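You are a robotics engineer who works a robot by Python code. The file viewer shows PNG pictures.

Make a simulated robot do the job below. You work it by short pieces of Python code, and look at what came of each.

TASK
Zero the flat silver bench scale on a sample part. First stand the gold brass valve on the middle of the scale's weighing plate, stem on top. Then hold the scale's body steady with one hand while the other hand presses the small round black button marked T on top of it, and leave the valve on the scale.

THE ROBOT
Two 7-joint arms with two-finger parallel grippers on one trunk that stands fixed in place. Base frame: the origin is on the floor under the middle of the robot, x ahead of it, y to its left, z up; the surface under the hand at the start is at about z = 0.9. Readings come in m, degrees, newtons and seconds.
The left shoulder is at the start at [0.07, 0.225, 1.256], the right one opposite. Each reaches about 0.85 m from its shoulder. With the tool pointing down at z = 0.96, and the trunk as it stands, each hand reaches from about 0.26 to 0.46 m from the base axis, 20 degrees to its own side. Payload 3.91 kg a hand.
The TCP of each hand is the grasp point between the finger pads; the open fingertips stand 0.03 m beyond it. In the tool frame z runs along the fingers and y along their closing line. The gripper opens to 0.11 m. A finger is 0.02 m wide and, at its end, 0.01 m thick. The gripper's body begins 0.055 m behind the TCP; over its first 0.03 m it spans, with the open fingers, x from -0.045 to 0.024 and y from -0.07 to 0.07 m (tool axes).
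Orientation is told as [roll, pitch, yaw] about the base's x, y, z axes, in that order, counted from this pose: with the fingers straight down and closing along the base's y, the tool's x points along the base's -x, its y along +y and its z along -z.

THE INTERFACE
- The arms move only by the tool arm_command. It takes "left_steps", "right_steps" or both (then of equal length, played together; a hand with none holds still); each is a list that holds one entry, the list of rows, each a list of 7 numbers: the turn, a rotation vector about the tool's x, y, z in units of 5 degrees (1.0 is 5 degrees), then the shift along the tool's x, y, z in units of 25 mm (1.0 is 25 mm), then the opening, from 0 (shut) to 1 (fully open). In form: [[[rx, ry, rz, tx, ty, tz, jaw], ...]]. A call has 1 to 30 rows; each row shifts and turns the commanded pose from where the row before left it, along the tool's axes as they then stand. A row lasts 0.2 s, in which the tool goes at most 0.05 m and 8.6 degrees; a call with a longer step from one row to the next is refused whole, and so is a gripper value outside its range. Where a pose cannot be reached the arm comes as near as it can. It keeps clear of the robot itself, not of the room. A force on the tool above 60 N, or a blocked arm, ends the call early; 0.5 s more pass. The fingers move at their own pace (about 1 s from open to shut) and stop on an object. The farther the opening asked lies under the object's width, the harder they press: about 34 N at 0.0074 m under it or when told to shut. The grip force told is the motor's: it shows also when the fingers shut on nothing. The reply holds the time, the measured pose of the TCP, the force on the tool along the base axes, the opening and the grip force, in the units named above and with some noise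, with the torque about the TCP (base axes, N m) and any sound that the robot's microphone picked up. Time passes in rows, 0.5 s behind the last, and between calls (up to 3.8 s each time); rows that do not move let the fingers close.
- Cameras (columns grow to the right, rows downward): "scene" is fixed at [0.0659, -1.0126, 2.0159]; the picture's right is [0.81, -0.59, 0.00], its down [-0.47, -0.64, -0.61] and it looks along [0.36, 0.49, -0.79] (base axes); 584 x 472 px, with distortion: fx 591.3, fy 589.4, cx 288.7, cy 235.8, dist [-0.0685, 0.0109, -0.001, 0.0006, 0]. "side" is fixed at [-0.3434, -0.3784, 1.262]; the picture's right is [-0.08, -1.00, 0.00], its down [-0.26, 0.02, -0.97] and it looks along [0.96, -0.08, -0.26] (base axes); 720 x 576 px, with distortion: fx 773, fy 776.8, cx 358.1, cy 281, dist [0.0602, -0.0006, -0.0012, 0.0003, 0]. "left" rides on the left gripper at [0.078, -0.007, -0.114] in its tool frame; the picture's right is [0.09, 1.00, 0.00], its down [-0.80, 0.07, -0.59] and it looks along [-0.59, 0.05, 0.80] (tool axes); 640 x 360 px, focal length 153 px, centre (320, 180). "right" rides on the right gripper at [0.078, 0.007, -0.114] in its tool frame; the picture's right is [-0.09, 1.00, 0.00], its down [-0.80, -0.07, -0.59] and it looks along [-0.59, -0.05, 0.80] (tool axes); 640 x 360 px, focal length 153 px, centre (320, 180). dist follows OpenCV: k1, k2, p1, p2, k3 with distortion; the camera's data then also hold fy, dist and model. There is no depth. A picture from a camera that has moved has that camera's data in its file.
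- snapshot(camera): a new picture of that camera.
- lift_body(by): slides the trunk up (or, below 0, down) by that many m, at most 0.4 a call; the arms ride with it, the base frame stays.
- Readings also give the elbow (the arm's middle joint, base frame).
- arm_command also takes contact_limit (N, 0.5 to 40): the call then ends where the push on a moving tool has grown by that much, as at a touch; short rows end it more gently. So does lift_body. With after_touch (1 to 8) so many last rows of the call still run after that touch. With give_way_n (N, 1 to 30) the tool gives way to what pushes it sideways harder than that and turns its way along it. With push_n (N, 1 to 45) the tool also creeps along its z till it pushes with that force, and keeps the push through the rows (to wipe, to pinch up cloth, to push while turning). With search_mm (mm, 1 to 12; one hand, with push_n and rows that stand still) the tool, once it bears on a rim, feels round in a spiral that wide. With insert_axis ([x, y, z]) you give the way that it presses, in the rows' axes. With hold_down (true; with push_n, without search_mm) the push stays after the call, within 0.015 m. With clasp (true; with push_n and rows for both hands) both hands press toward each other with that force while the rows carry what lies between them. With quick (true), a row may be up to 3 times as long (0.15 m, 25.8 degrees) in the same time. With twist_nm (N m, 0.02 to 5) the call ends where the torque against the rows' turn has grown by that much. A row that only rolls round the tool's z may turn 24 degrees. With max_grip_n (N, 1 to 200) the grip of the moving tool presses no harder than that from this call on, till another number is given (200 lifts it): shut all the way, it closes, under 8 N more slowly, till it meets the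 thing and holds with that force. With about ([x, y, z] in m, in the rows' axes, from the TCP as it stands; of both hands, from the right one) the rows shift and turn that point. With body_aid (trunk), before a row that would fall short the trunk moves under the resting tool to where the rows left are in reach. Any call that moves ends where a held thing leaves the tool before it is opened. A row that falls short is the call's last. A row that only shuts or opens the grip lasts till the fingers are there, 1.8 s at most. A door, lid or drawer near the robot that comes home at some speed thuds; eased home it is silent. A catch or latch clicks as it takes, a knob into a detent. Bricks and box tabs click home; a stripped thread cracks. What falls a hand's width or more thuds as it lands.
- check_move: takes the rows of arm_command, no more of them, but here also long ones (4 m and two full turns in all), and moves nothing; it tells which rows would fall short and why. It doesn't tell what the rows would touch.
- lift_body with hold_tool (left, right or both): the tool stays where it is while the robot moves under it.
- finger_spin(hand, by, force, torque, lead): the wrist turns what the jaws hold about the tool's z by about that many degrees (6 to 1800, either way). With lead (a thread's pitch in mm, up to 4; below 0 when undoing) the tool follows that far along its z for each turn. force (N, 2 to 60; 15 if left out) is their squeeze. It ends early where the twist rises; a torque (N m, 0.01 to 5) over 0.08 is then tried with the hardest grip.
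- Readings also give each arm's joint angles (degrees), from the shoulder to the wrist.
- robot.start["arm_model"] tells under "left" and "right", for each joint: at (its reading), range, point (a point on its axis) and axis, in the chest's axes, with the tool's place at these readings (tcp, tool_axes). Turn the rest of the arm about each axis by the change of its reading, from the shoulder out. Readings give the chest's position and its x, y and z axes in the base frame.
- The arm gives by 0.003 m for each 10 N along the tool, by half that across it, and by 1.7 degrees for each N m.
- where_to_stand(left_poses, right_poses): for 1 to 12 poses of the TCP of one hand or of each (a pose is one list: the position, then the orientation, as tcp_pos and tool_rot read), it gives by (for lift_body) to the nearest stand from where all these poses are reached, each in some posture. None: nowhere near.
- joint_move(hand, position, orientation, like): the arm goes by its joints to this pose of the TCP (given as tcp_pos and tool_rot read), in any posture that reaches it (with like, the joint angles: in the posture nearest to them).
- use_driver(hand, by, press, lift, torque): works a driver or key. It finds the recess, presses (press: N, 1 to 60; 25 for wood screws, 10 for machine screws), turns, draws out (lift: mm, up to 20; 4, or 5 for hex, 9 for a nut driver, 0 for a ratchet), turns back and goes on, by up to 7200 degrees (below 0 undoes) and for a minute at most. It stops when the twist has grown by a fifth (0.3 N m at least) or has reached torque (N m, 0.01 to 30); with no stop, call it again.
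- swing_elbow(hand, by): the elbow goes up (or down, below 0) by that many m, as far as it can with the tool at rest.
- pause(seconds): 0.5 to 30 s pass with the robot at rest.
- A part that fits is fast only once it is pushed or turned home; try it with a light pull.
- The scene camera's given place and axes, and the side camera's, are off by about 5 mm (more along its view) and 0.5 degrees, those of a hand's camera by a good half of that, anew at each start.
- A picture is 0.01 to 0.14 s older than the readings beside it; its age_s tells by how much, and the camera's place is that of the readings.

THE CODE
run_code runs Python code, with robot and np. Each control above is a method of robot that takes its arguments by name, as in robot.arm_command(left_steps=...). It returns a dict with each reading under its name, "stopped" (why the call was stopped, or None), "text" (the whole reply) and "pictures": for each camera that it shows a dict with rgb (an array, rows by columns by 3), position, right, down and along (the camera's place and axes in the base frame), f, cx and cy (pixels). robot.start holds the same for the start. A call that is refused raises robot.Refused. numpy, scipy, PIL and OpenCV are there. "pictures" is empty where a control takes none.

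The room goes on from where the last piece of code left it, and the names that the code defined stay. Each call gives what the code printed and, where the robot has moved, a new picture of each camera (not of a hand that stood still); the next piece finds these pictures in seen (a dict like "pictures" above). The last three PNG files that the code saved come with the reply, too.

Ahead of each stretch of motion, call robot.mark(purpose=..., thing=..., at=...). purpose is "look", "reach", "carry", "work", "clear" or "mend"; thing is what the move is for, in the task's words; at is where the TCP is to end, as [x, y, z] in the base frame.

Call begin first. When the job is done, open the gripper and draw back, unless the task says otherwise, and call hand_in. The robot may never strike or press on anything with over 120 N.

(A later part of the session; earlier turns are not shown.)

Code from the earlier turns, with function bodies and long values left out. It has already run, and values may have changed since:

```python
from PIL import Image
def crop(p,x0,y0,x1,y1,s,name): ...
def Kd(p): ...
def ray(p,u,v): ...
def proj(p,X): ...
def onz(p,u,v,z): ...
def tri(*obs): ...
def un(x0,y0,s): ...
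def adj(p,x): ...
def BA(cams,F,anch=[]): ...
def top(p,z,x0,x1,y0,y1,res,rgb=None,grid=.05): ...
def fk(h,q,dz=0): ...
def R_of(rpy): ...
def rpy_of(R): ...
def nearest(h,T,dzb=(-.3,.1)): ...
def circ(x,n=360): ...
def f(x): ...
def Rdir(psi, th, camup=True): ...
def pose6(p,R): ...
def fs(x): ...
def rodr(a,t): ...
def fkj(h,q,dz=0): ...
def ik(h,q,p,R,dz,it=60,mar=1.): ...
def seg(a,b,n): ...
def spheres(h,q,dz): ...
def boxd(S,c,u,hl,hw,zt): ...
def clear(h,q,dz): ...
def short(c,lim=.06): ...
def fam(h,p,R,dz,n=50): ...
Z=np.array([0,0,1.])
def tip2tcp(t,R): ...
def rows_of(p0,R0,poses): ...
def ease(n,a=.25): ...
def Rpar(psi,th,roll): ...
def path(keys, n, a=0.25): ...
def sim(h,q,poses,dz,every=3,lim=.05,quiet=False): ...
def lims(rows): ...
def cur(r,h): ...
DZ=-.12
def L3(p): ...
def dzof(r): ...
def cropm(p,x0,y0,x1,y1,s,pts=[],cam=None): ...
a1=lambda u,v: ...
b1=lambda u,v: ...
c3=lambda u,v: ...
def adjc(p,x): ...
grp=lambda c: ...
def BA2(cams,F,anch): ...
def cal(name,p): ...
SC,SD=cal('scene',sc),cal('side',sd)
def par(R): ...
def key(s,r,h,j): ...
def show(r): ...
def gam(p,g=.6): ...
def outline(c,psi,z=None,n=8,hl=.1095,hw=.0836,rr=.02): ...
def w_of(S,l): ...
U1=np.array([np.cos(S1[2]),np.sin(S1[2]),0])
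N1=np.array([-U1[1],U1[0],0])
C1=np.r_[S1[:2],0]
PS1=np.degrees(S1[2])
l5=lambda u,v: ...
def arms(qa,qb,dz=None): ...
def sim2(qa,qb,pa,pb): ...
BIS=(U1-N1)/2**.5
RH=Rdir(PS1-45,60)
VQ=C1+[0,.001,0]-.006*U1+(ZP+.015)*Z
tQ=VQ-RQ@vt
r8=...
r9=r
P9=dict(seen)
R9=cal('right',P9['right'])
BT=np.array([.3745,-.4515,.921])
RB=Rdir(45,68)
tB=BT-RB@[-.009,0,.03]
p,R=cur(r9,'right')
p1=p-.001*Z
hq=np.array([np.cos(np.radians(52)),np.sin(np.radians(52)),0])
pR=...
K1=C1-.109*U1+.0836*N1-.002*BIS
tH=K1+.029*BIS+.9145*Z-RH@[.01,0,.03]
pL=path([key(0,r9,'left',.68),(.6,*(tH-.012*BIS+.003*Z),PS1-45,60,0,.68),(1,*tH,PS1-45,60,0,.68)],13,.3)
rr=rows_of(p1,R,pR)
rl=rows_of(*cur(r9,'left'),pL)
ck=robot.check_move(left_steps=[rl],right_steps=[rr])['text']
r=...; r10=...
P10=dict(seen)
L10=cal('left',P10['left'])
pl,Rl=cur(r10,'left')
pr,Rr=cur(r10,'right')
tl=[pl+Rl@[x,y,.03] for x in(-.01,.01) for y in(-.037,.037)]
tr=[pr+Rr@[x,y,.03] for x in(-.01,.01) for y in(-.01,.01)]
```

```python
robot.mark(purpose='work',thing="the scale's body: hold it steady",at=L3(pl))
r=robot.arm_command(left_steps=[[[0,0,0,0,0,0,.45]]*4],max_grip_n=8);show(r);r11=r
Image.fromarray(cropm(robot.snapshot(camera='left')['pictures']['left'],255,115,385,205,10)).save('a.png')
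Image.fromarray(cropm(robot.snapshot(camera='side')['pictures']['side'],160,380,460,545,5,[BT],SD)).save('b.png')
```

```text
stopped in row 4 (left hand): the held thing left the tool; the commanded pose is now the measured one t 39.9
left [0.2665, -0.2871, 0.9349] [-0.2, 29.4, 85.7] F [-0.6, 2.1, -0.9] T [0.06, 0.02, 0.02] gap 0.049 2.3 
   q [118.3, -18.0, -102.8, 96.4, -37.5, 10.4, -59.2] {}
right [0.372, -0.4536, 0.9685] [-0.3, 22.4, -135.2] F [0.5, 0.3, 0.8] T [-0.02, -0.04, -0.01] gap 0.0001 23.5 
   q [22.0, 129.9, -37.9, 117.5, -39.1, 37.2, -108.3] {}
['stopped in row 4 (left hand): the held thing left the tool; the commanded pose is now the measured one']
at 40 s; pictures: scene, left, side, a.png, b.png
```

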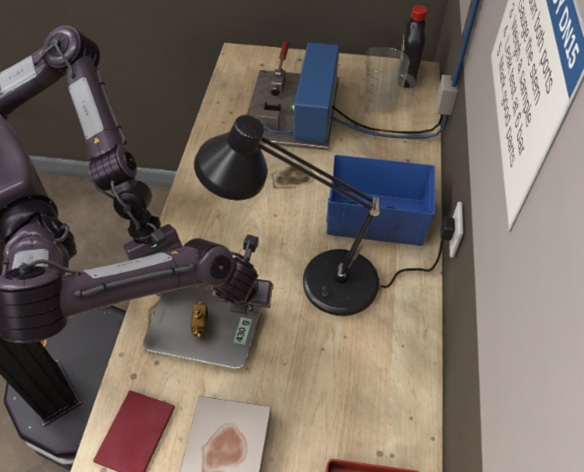

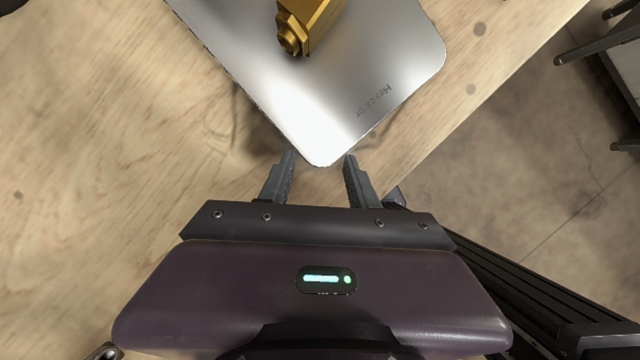

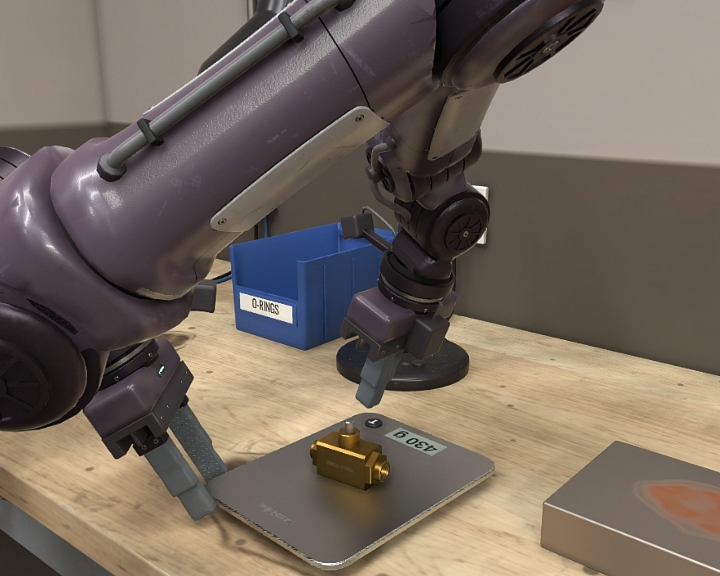

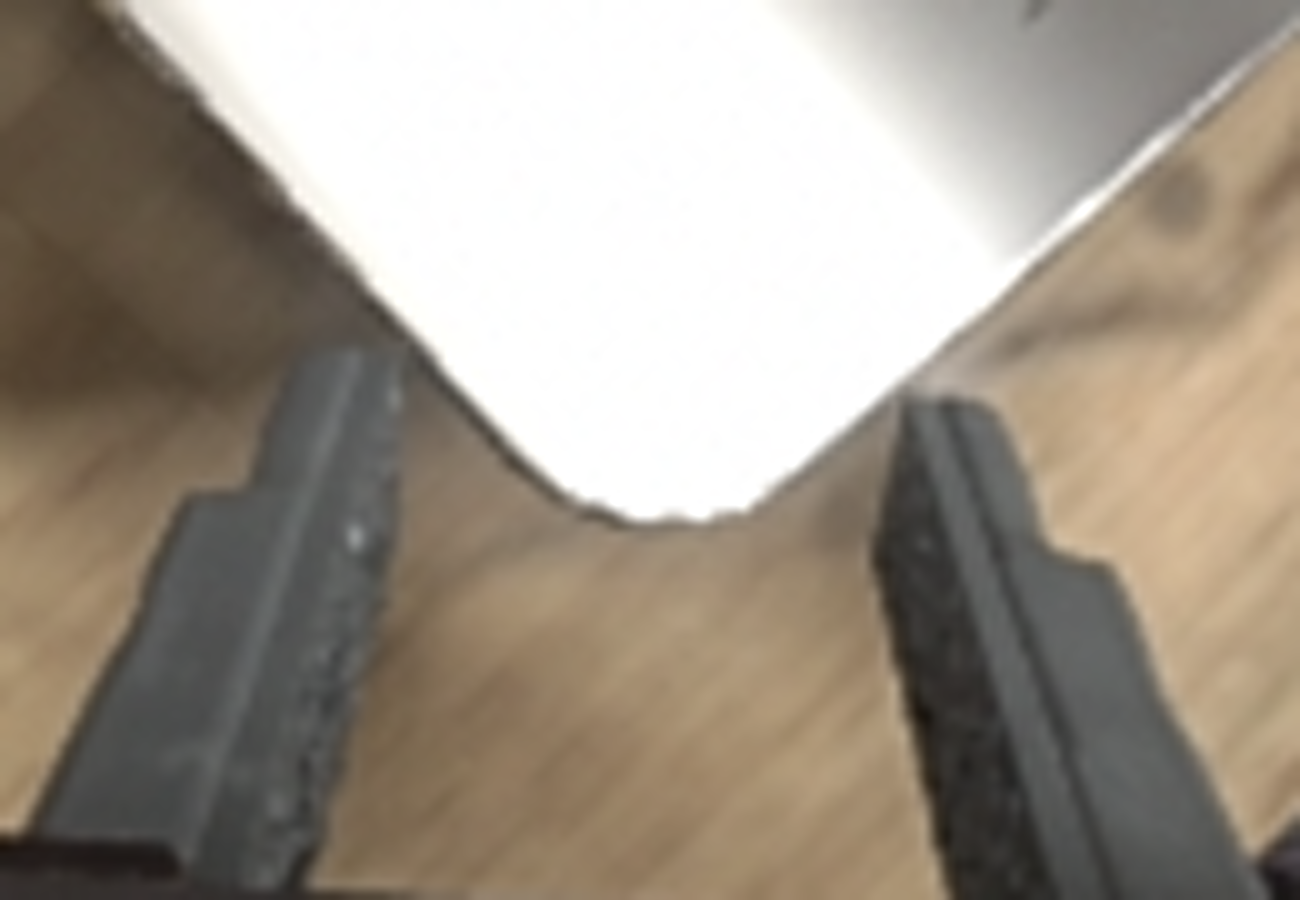

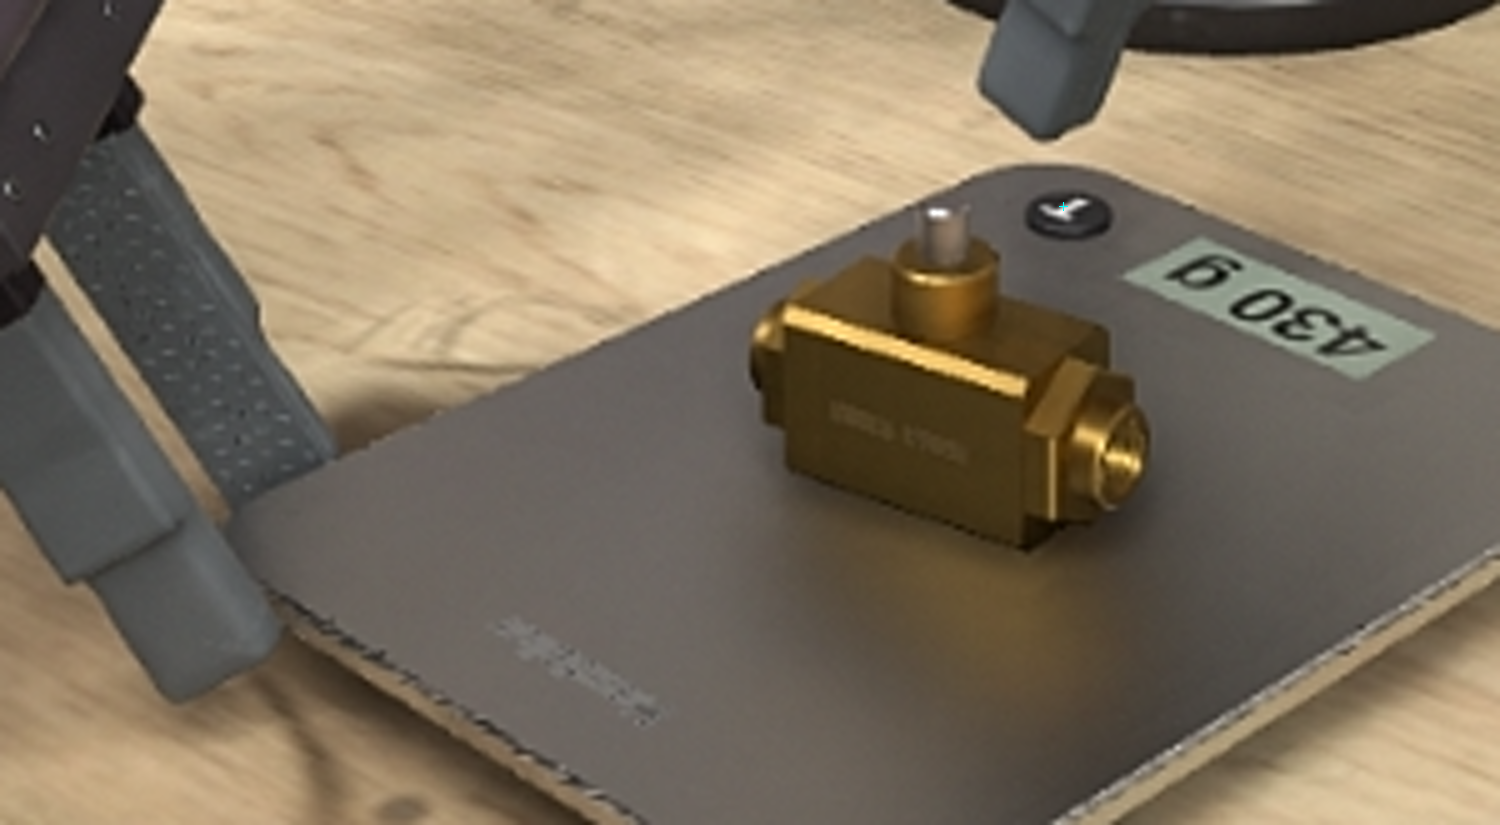

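```python
robot.mark(purpose='work',thing="the scale's body: hold it steady",at=L3(cur(r11,'left')[0]))
r=robot.arm_command(left_steps=[[[0,0,0,0,0,0,.38]]*4],max_grip_n=5);show(r);r12=r
Image.fromarray(cropm(robot.snapshot(camera='left')['pictures']['left'],255,115,385,205,10)).save('a.png')
Image.fromarray(cropm(robot.snapshot(camera='side')['pictures']['side'],160,380,460,545,5,[BT],SD)).save('b.png')
```

```text
None t 41.0
left [0.2681, -0.2854, 0.9357] [0.0, 29.6, 85.6] F [0.0, 3.8, 0.9] T [0.04, 0.01, -0.03] gap 0.046 4.0 
   q [118.1, -17.7, -102.8, 96.6, -37.3, 10.4, -59.4] {}
right [0.3719, -0.4533, 0.9687] [-0.2, 22.4, -135.2] F [-0.6, -0.3, 0.2] T [-0.02, -0.01, 0.0] gap 0.0001 23.5 
   q [22.0, 129.9, -37.9, 117.5, -39.1, 37.2, -108.3] {}
[]
at 41 s; pictures: scene, left, side, a.png, b.png
```

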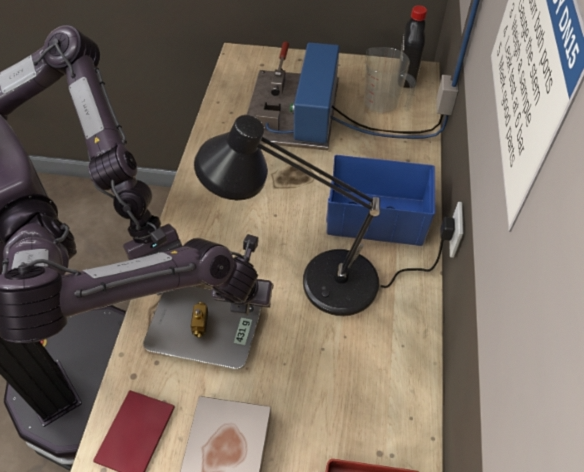

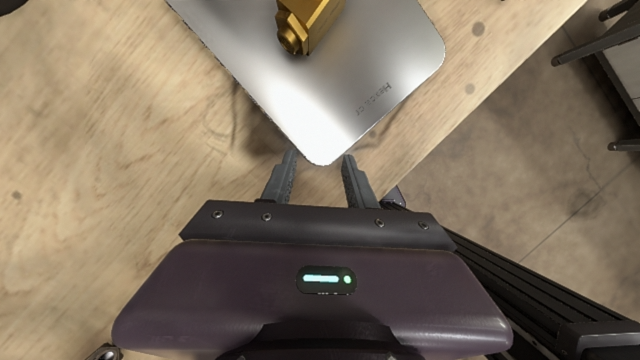

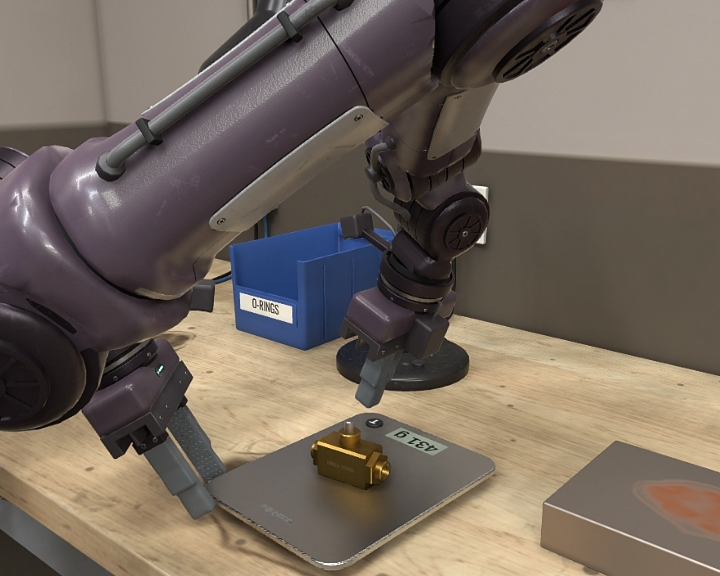

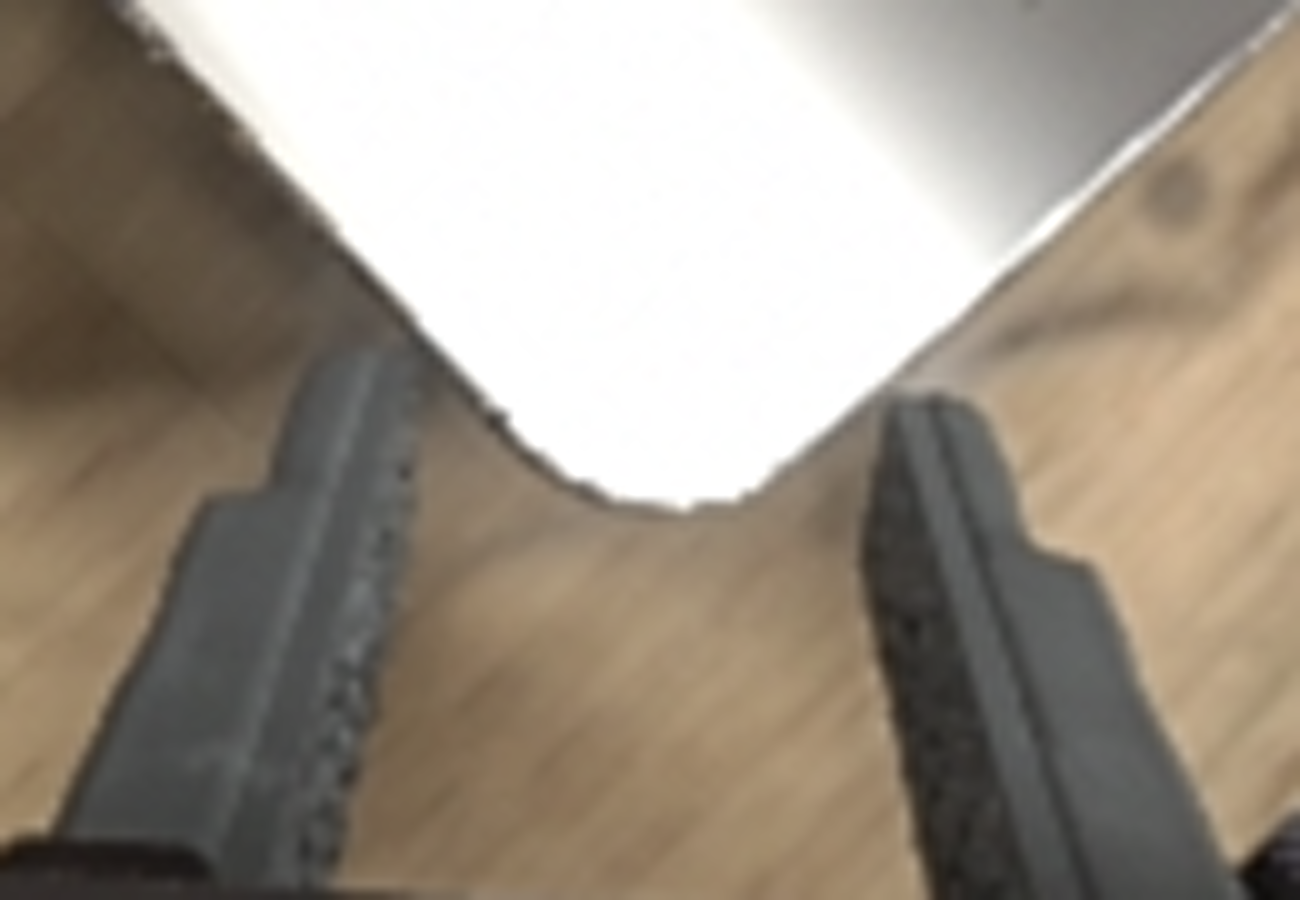

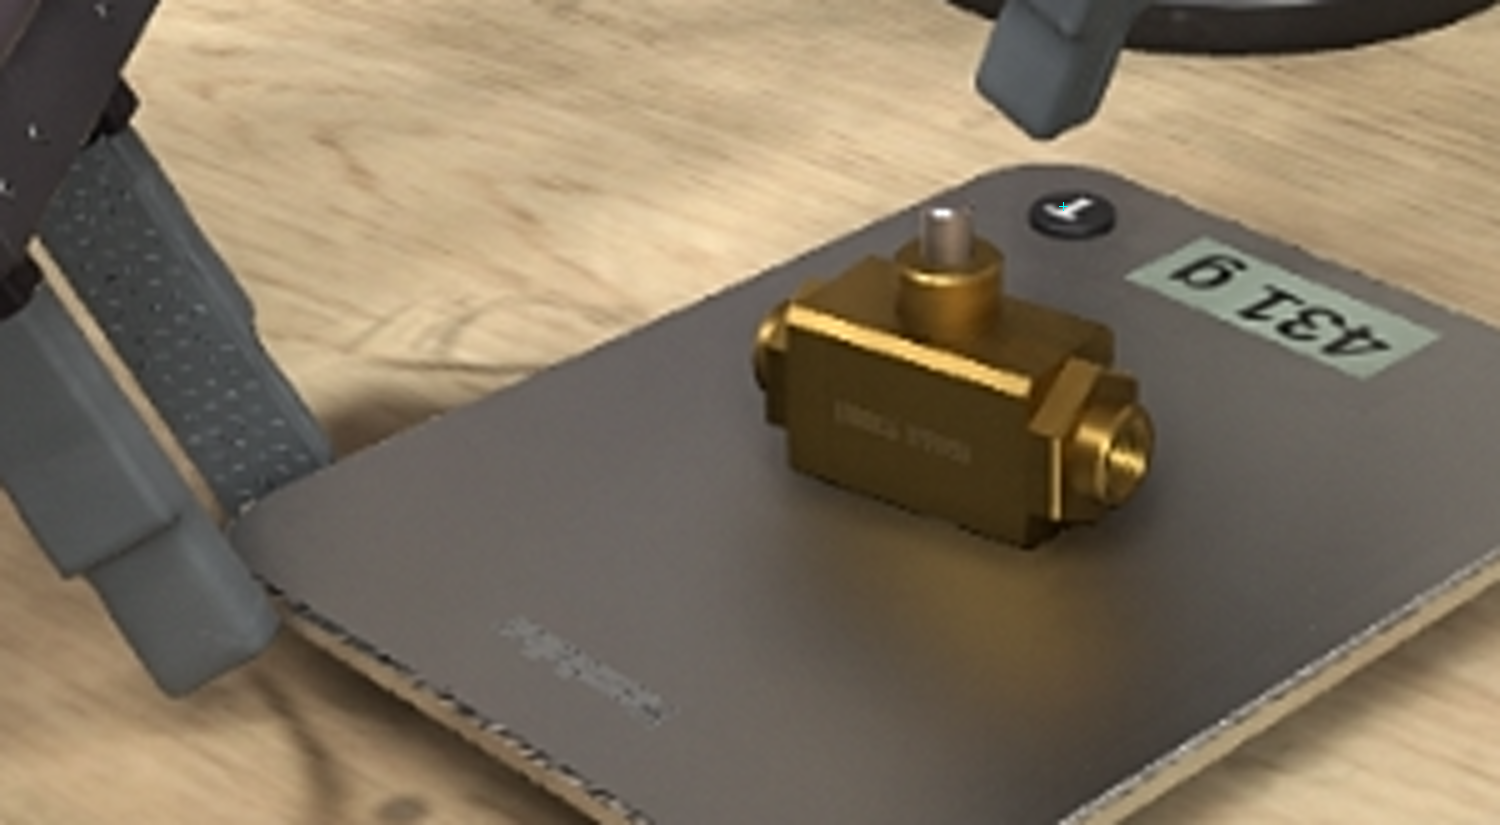

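```python
r=robot.pause(seconds=1.0);show(r);r13=r
Image.fromarray(cropm(robot.snapshot(camera='side')['pictures']['side'],160,380,460,545,4)).save('a.png')
if r['left_finger_force']>3 and abs(r['left_finger_gap']-.046)<.0012:
    BT2=onz(SD,*un(160,380,5)(1072,208),.921);print(BT2);tB=BT2-RB@[-.009,0,.03]
    p,R=cur(r,'right')
    ps_=[(tB+d*Z,RB,0) for d in(.012,.008,.0045,.002,0,-.0015,-.003,-.0045,-.0055)]
    ps_+=[(ps_[-1][0]+.008*Z,RB,0),(ps_[-1][0]+.02*Z,RB,0)]
    robot.mark(purpose='work',thing='small round black button marked T',at=L3(tB-.002*Z))
    r=robot.arm_command(right_steps=[rows_of(p,R,ps_)],contact_limit=6,after_touch=2);show(r);r13=r;print(tB)
    Image.fromarray(cropm(robot.snapshot(camera='side')['pictures']['side'],160,380,460,545,4)).save('b.png')
```

```text
None t 42.0
left [0.2681, -0.2855, 0.9357] [0.0, 29.6, 85.6] F [-0.3, 2.8, 0.6] T [0.01, 0.03, -0.02] gap 0.046 4.1 
   q [118.1, -17.7, -102.8, 96.6, -37.3, 10.4, -59.4] {}
right [0.3719, -0.4533, 0.9686] [-0.2, 22.4, -135.2] F [0.7, 0.5, -0.5] T [0.0, -0.01, 0.02] gap 0.0001 23.2 
   q [22.0, 129.9, -37.9, 117.5, -39.1, 37.2, -108.3] {}
[]
[ 0.3735 -0.4533  0.921 ]
None t 45.6
left [0.2679, -0.284, 0.9335] [0.3, 29.7, 85.4] F [-0.5, 4.4, 0.5] T [0.07, 0.04, -0.03] gap 0.0406 4.6 
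   q [118.0, -17.5, -102.9, 96.7, -37.1, 10.6, -59.7] {}
right [0.3723, -0.4559, 0.9687] [-0.2, 21.9, -135.2] F [0.4, -0.2, -0.4] T [0.02, 0.0, 0.0] gap 0.0001 23.1 
   q [21.5, 130.2, -37.6, 117.1, -39.4, 37.4, -108.6] {}
['a touch in row 9; it went on from row 10', 'heard: click']
[ 0.3714 -0.4553  0.9522]
at 46 s; pictures: scene, left, side, a.png, b.png
```

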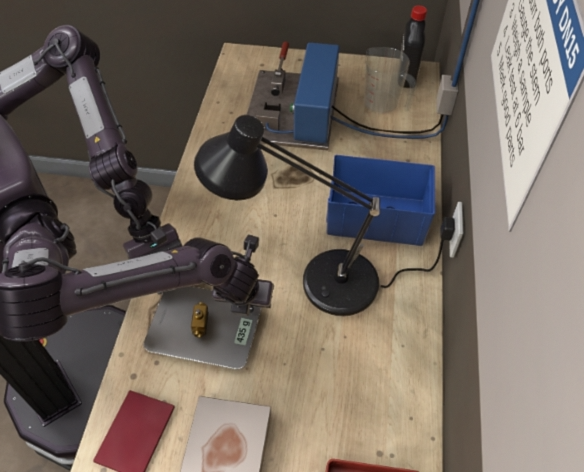

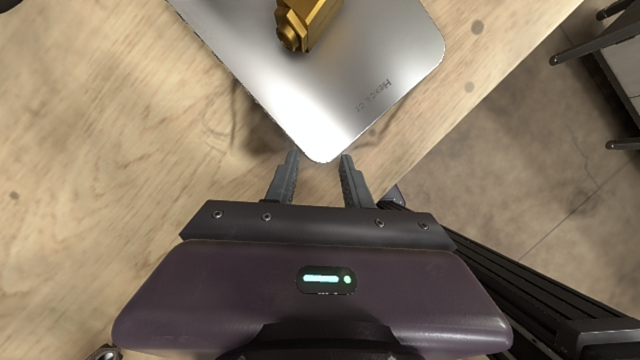

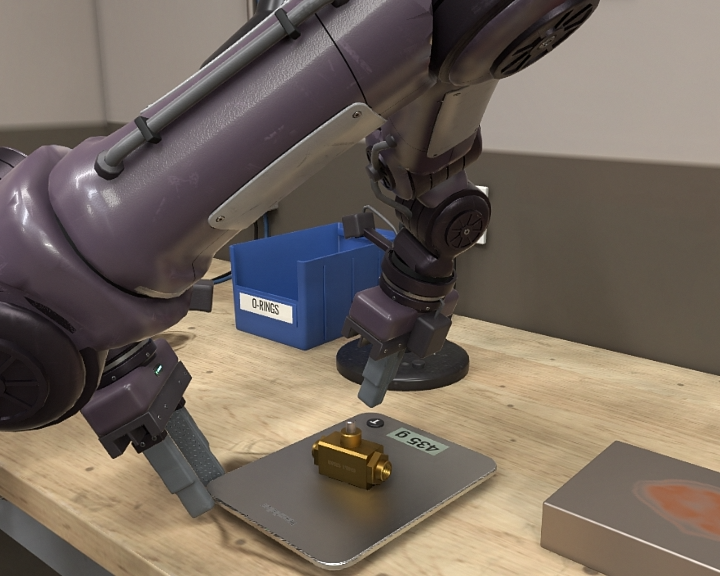

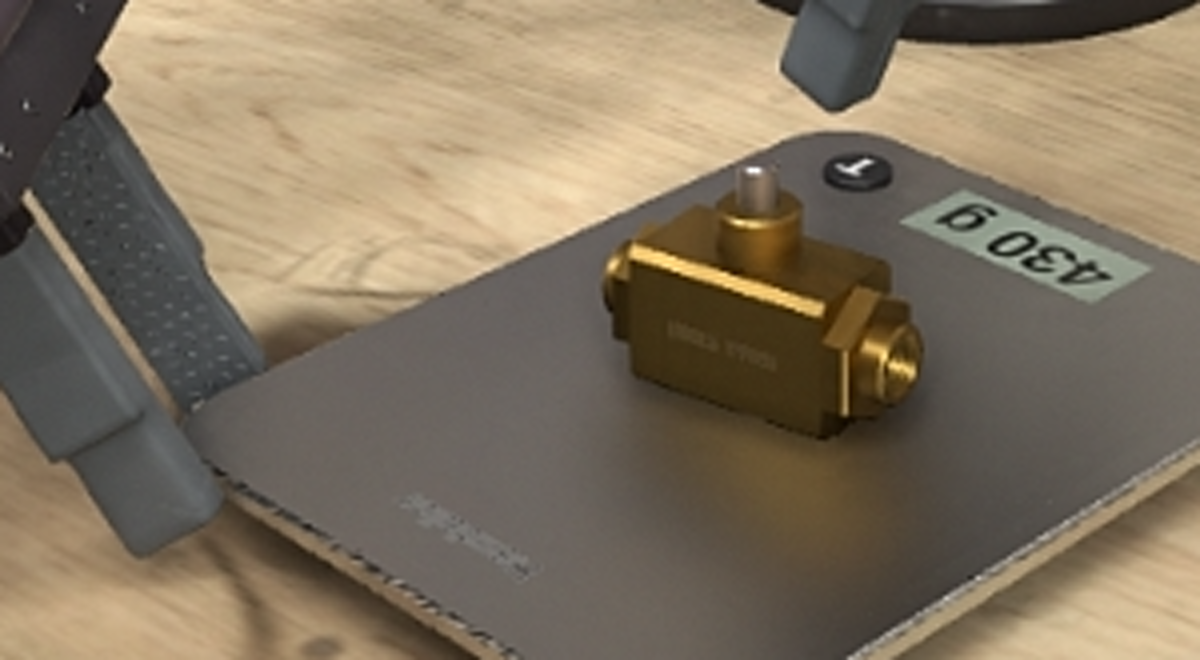

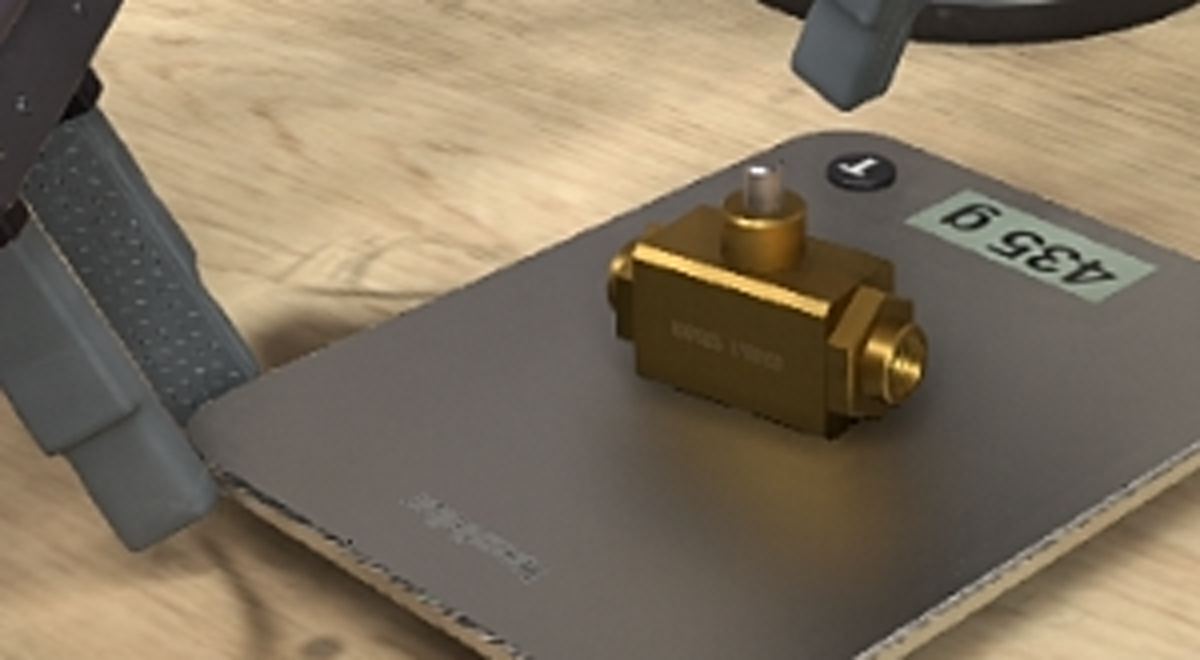

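```python
r=robot.pause(seconds=1.5);show(r);r14=r
Image.fromarray(cropm(robot.snapshot(camera='side')['pictures']['side'],160,380,460,545,4)).save('a.png')
```

```text
None t 47.1
left [0.2679, -0.284, 0.9335] [0.3, 29.7, 85.4] F [0.2, 2.9, 0.4] T [0.07, 0.04, -0.06] gap 0.0407 4.3 
   q [118.0, -17.5, -102.9, 96.7, -37.2, 10.7, -59.6] {}
right [0.3722, -0.456, 0.9687] [-0.2, 21.9, -135.2] F [0.4, 0.6, -0.9] T [0.01, 0.0, 0.0] gap 0.0001 23.5 
   q [21.5, 130.2, -37.6, 117.1, -39.4, 37.4, -108.6] {}
[]
at 47 s; pictures: scene, side, a.png
```

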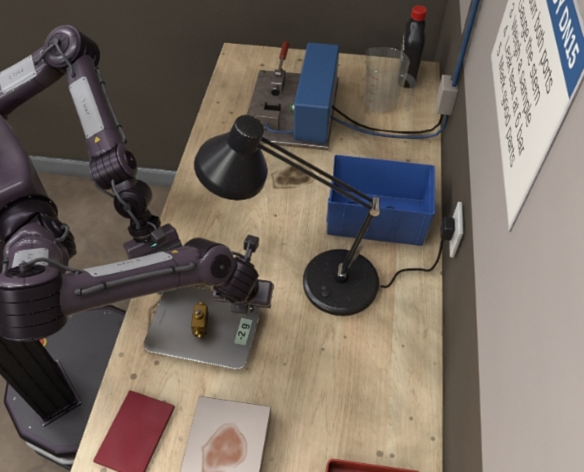

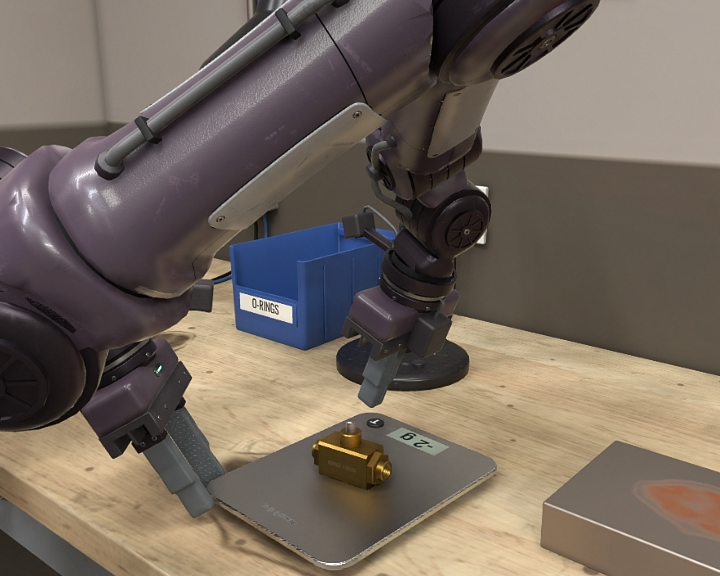

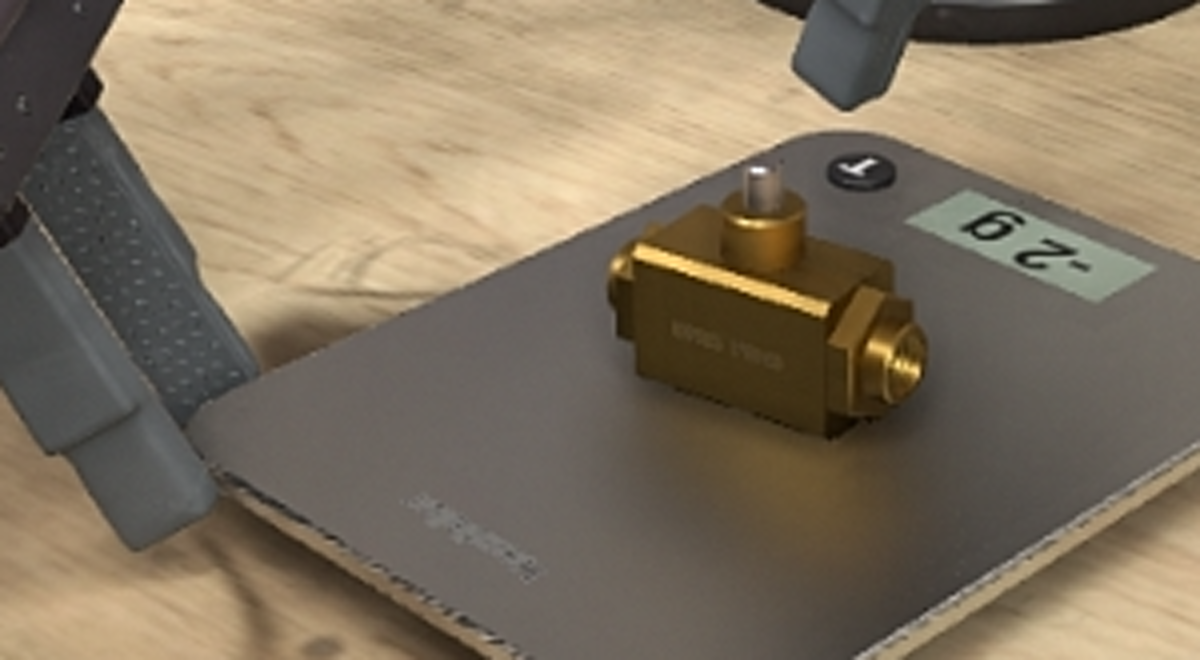

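```python
r=robot.pause(seconds=2.0);show(r);r14=r
Image.fromarray(cropm(robot.snapshot(camera='side')['pictures']['side'],160,380,460,545,4)).save('a.png')
Image.fromarray(cropm(robot.snapshot(camera='left')['pictures']['left'],255,115,385,205,8)).save('b.png')
```

```text
None t 49.1
left [0.2679, -0.2841, 0.9335] [0.3, 29.7, 85.4] F [-0.8, 4.8, 0.9] T [0.08, 0.05, -0.04] gap 0.0407 4.0 
   q [118.0, -17.5, -102.9, 96.7, -37.2, 10.7, -59.6] {}
right [0.3722, -0.456, 0.9687] [-0.2, 21.9, -135.2] F [0.3, -0.1, -0.8] T [0.0, -0.01, -0.01] gap 0.0001 23.3 
   q [21.5, 130.2, -37.6, 117.1, -39.4, 37.4, -108.6] {}
[]
at 49 s; pictures: scene, side, a.png, b.png
```

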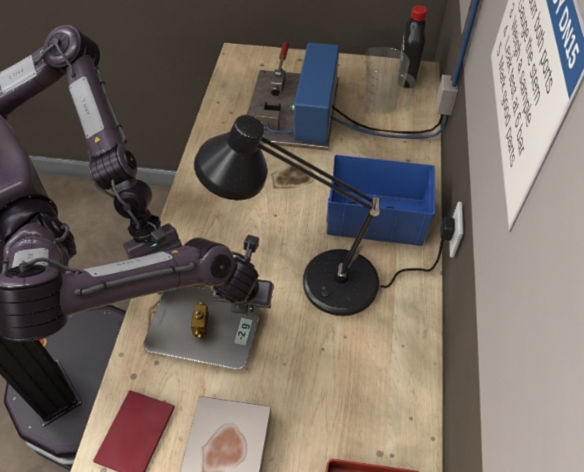

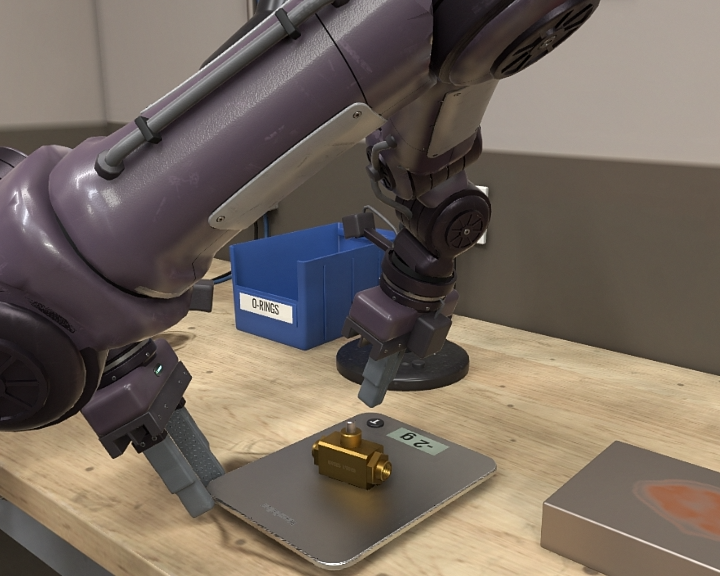

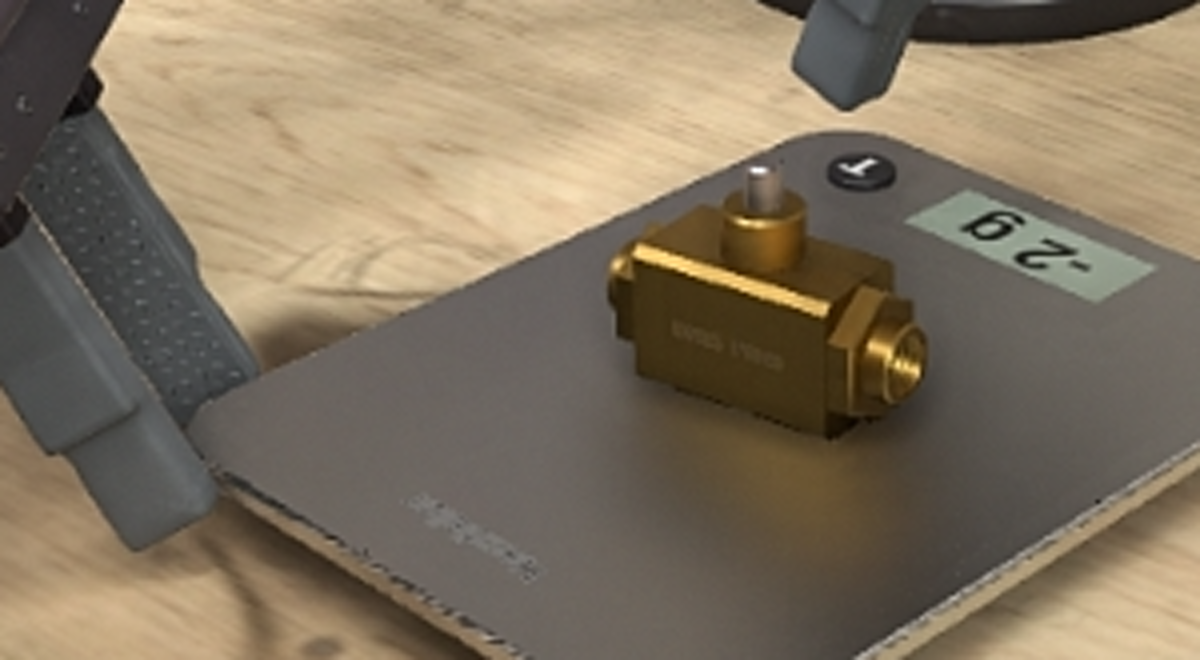

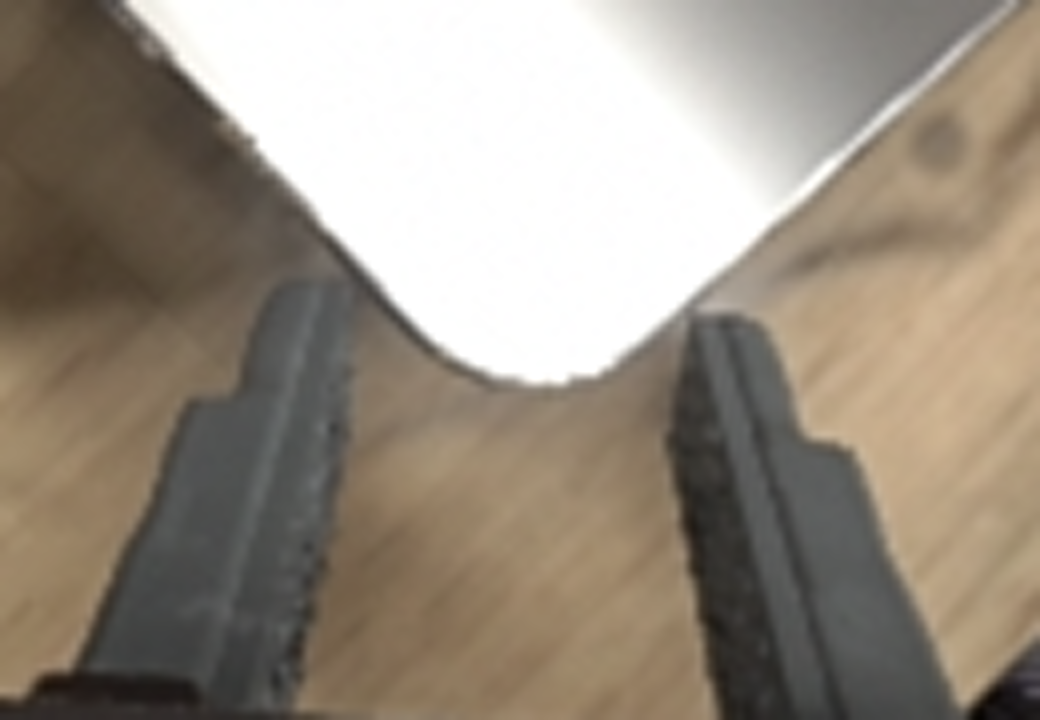

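```python
BT2=onz(SD,*un(160,380,4)(861,166),.921);print(BT2);tB=BT2-RB@[-.009,0,.03]
p,R=cur(r14,'right');pl,Rl=cur(r14,'left')
ps_=[(tB+d*Z,RB,0) for d in(.012,.008,.0045,.002,.0005,-.0005,-.0013,-.002,-.0026,-.0031,-.0034)]
ps_+=[(ps_[-1][0]+.010*Z,RB,0),(ps_[-1][0]+.018*Z,RB,0)]
pl_=[(pl+min(i+1,2)*.00075*BIS,Rl,.34) for i in range(len(ps_))]
robot.mark(purpose='work',thing='small round black button marked T',at=L3(tB-.002*Z))
r=robot.arm_command(left_steps=[rows_of(pl,Rl,pl_)],right_steps=[rows_of(p,R,ps_)],contact_limit=3.5,after_touch=2);show(r)
Image.fromarray(cropm(robot.snapshot(camera='side')['pictures']['side'],160,380,460,545,4)).save('a.png')
r=robot.pause(seconds=1.5);show(r);r15=r
Image.fromarray(cropm(robot.snapshot(camera='side')['pictures']['side'],160,380,460,545,4)).save('b.png')
```

```text
[ 0.3736 -0.4542  0.921 ]
None t 51.6
left [0.2679, -0.2845, 0.9338] [0.0, 29.1, 85.5] F [0.1, 3.5, 0.6] T [0.08, -0.04, 0.0] gap 0.0388 2.8 
   q [118.3, -17.8, -102.7, 96.4, -37.6, 11.0, -59.6] {}
right [0.3709, -0.4553, 0.9812] [0.2, 22.1, -135.0] F [0.0, 0.1, 0.6] T [-0.02, -0.02, 0.01] gap 0.0001 23.3 
   q [22.6, 131.4, -37.1, 117.4, -39.9, 38.6, -108.3] {}
['a touch in row 3; it went on from row 12']
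None t 53.1
left [0.2679, -0.2845, 0.9338] [0.0, 29.2, 85.3] F [-0.3, 2.9, -0.3] T [0.06, 0.0, 0.01] gap 0.0388 3.3 
   q [118.3, -17.8, -102.7, 96.4, -37.6, 11.0, -59.6] {}
right [0.371, -0.4553, 0.9812] [0.2, 22.1, -135.0] F [0.0, 0.1, 0.9] T [-0.04, 0.01, 0.0] gap 0.0001 23.4 
   q [22.6, 131.4, -37.1, 117.4, -39.9, 38.6, -108.3] {}
[]
at 53 s; pictures: scene, right, side, a.png, b.png
```

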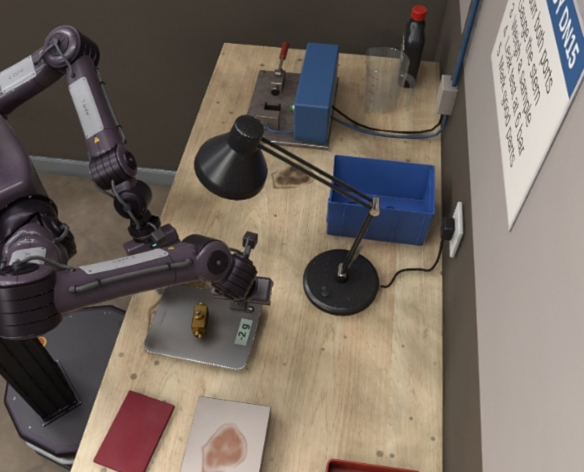

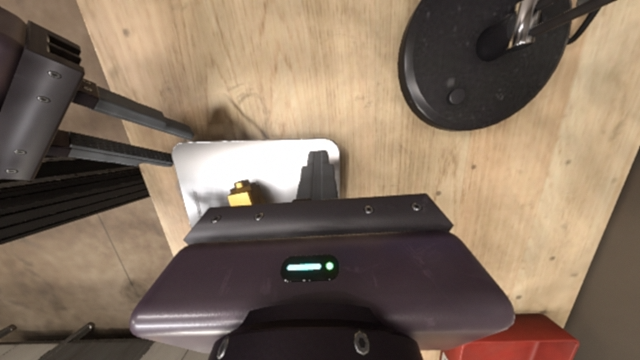

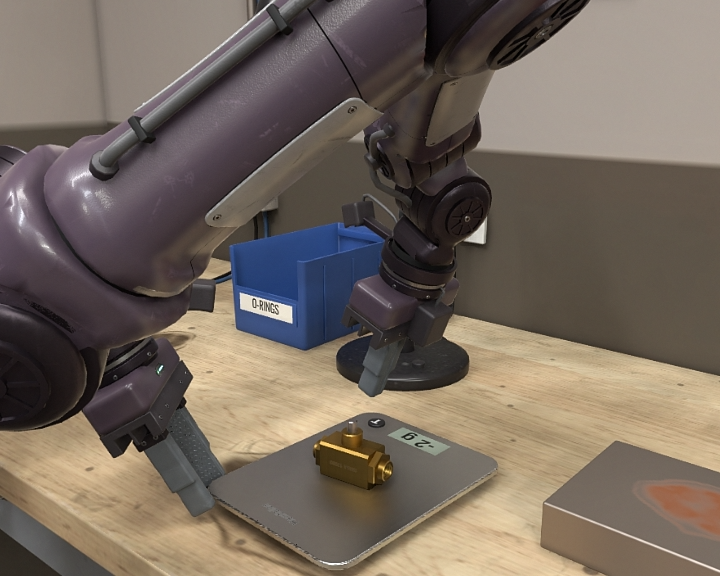

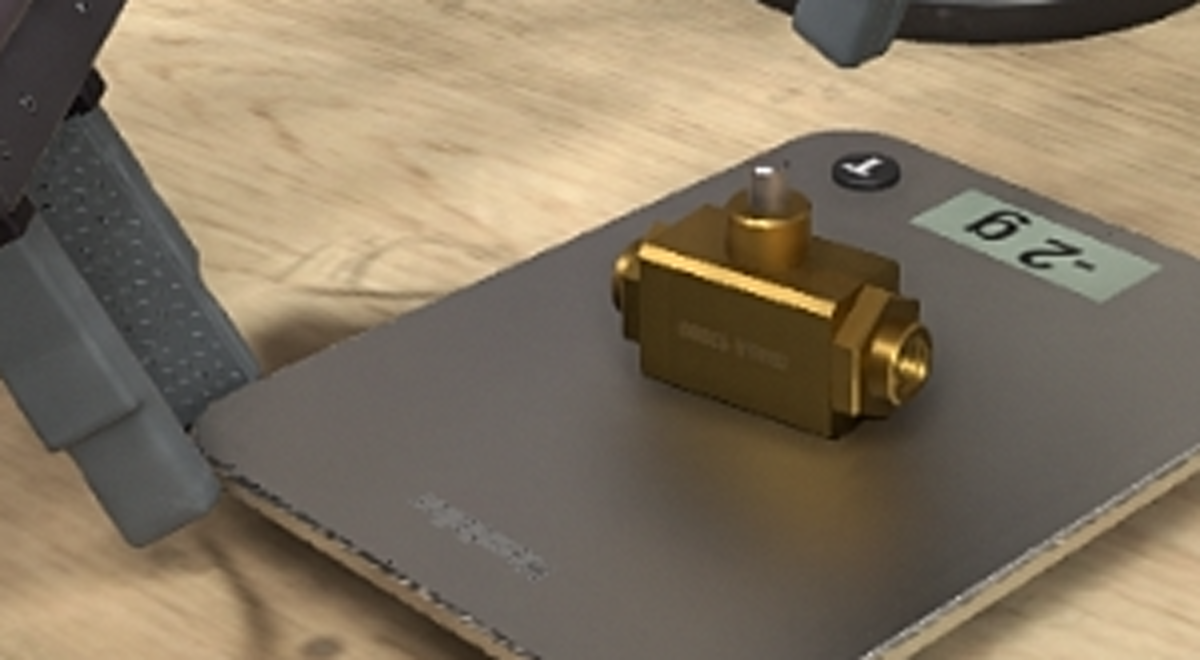

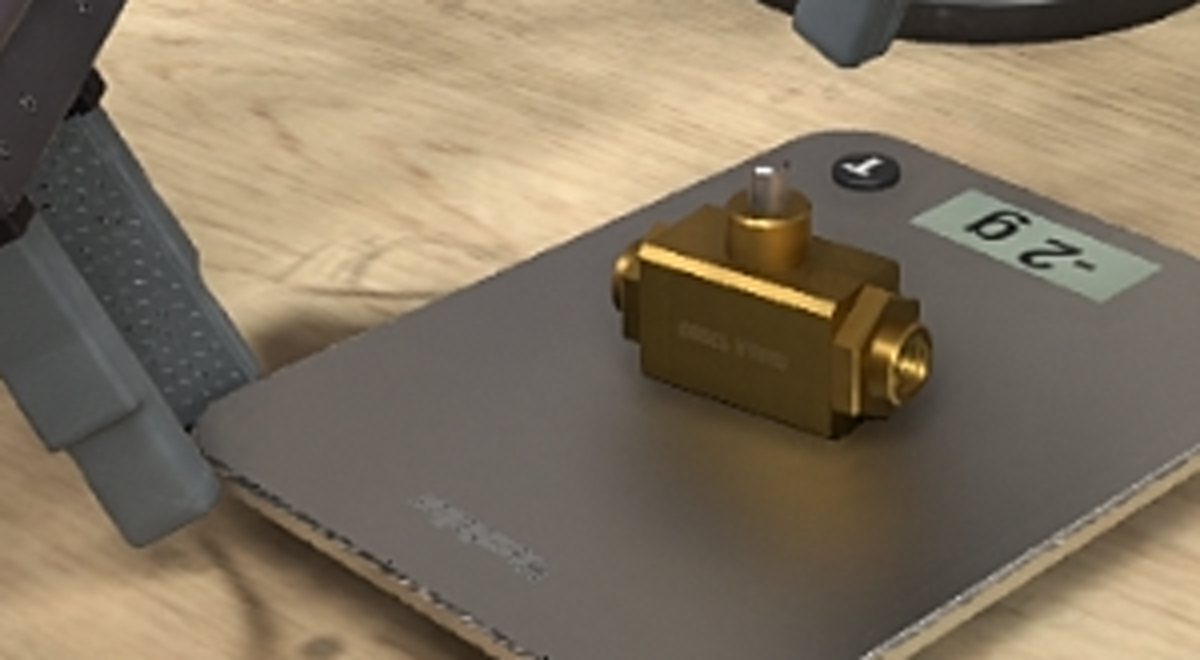

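```python
BT2=onz(SD,*un(160,380,4)(866,166),.921);print(BT2);tB=BT2-RB@[-.009,0,.03]
p,R=cur(r15,'right')
ps_=[(tB+d*Z,RB,0) for d in(.024,.019,.014,.009,.005,.002,.0005,-.0005,-.0013,-.002,-.0026,-.0031,-.0034)]
ps_+=[(ps_[-1][0]+.010*Z,RB,0),(ps_[-1][0]+.016*Z,RB,0)]
robot.mark(purpose='work',thing='small round black button marked T',at=L3(tB-.002*Z))
r=robot.arm_command(right_steps=[rows_of(p,R,ps_)],contact_limit=4,after_touch=2);show(r)
Image.fromarray(cropm(robot.snapshot(camera='side')['pictures']['side'],160,380,460,545,4)).save('a.png')
r=robot.pause(seconds=1.5);show(r);r16=r
Image.fromarray(cropm(robot.snapshot(camera='side')['pictures']['side'],160,380,460,545,4)).save('b.png')
```

```text
[ 0.3735 -0.4554  0.921 ]
None t 57.2
left [0.268, -0.2842, 0.934] [0.4, 29.1, 85.6] F [-0.9, 1.7, -0.5] T [0.07, 0.03, -0.05] gap 0.0381 2.3 
   q [118.2, -17.7, -102.7, 96.3, -37.6, 11.4, -59.6] {}
right [0.3721, -0.4585, 0.957] [0.2, 22.0, -134.8] F [0.7, 0.8, 0.8] T [-0.01, 0.01, -0.01] gap 0.0001 23.9 
   q [21.0, 129.1, -39.0, 117.2, -38.3, 35.7, -109.5] {}
['a touch in row 14; it went on from row 15', 'heard: click']
None t 58.7
left [0.268, -0.2842, 0.934] [0.4, 29.1, 85.6] F [0.3, 2.4, -0.7] T [0.1, -0.01, -0.03] gap 0.0381 2.3 
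   q [118.2, -17.7, -102.7, 96.3, -37.6, 11.4, -59.6] {}
right [0.3714, -0.4577, 0.9559] [0.1, 22.1, -134.7] F [-0.3, -0.7, 0.3] T [0.0, 0.0, -0.02] gap 0.0001 23.3 
   q [21.1, 129.2, -39.1, 117.3, -38.3, 35.7, -109.5] {}
[]
at 59 s; pictures: scene, right, side, a.png, b.png
```

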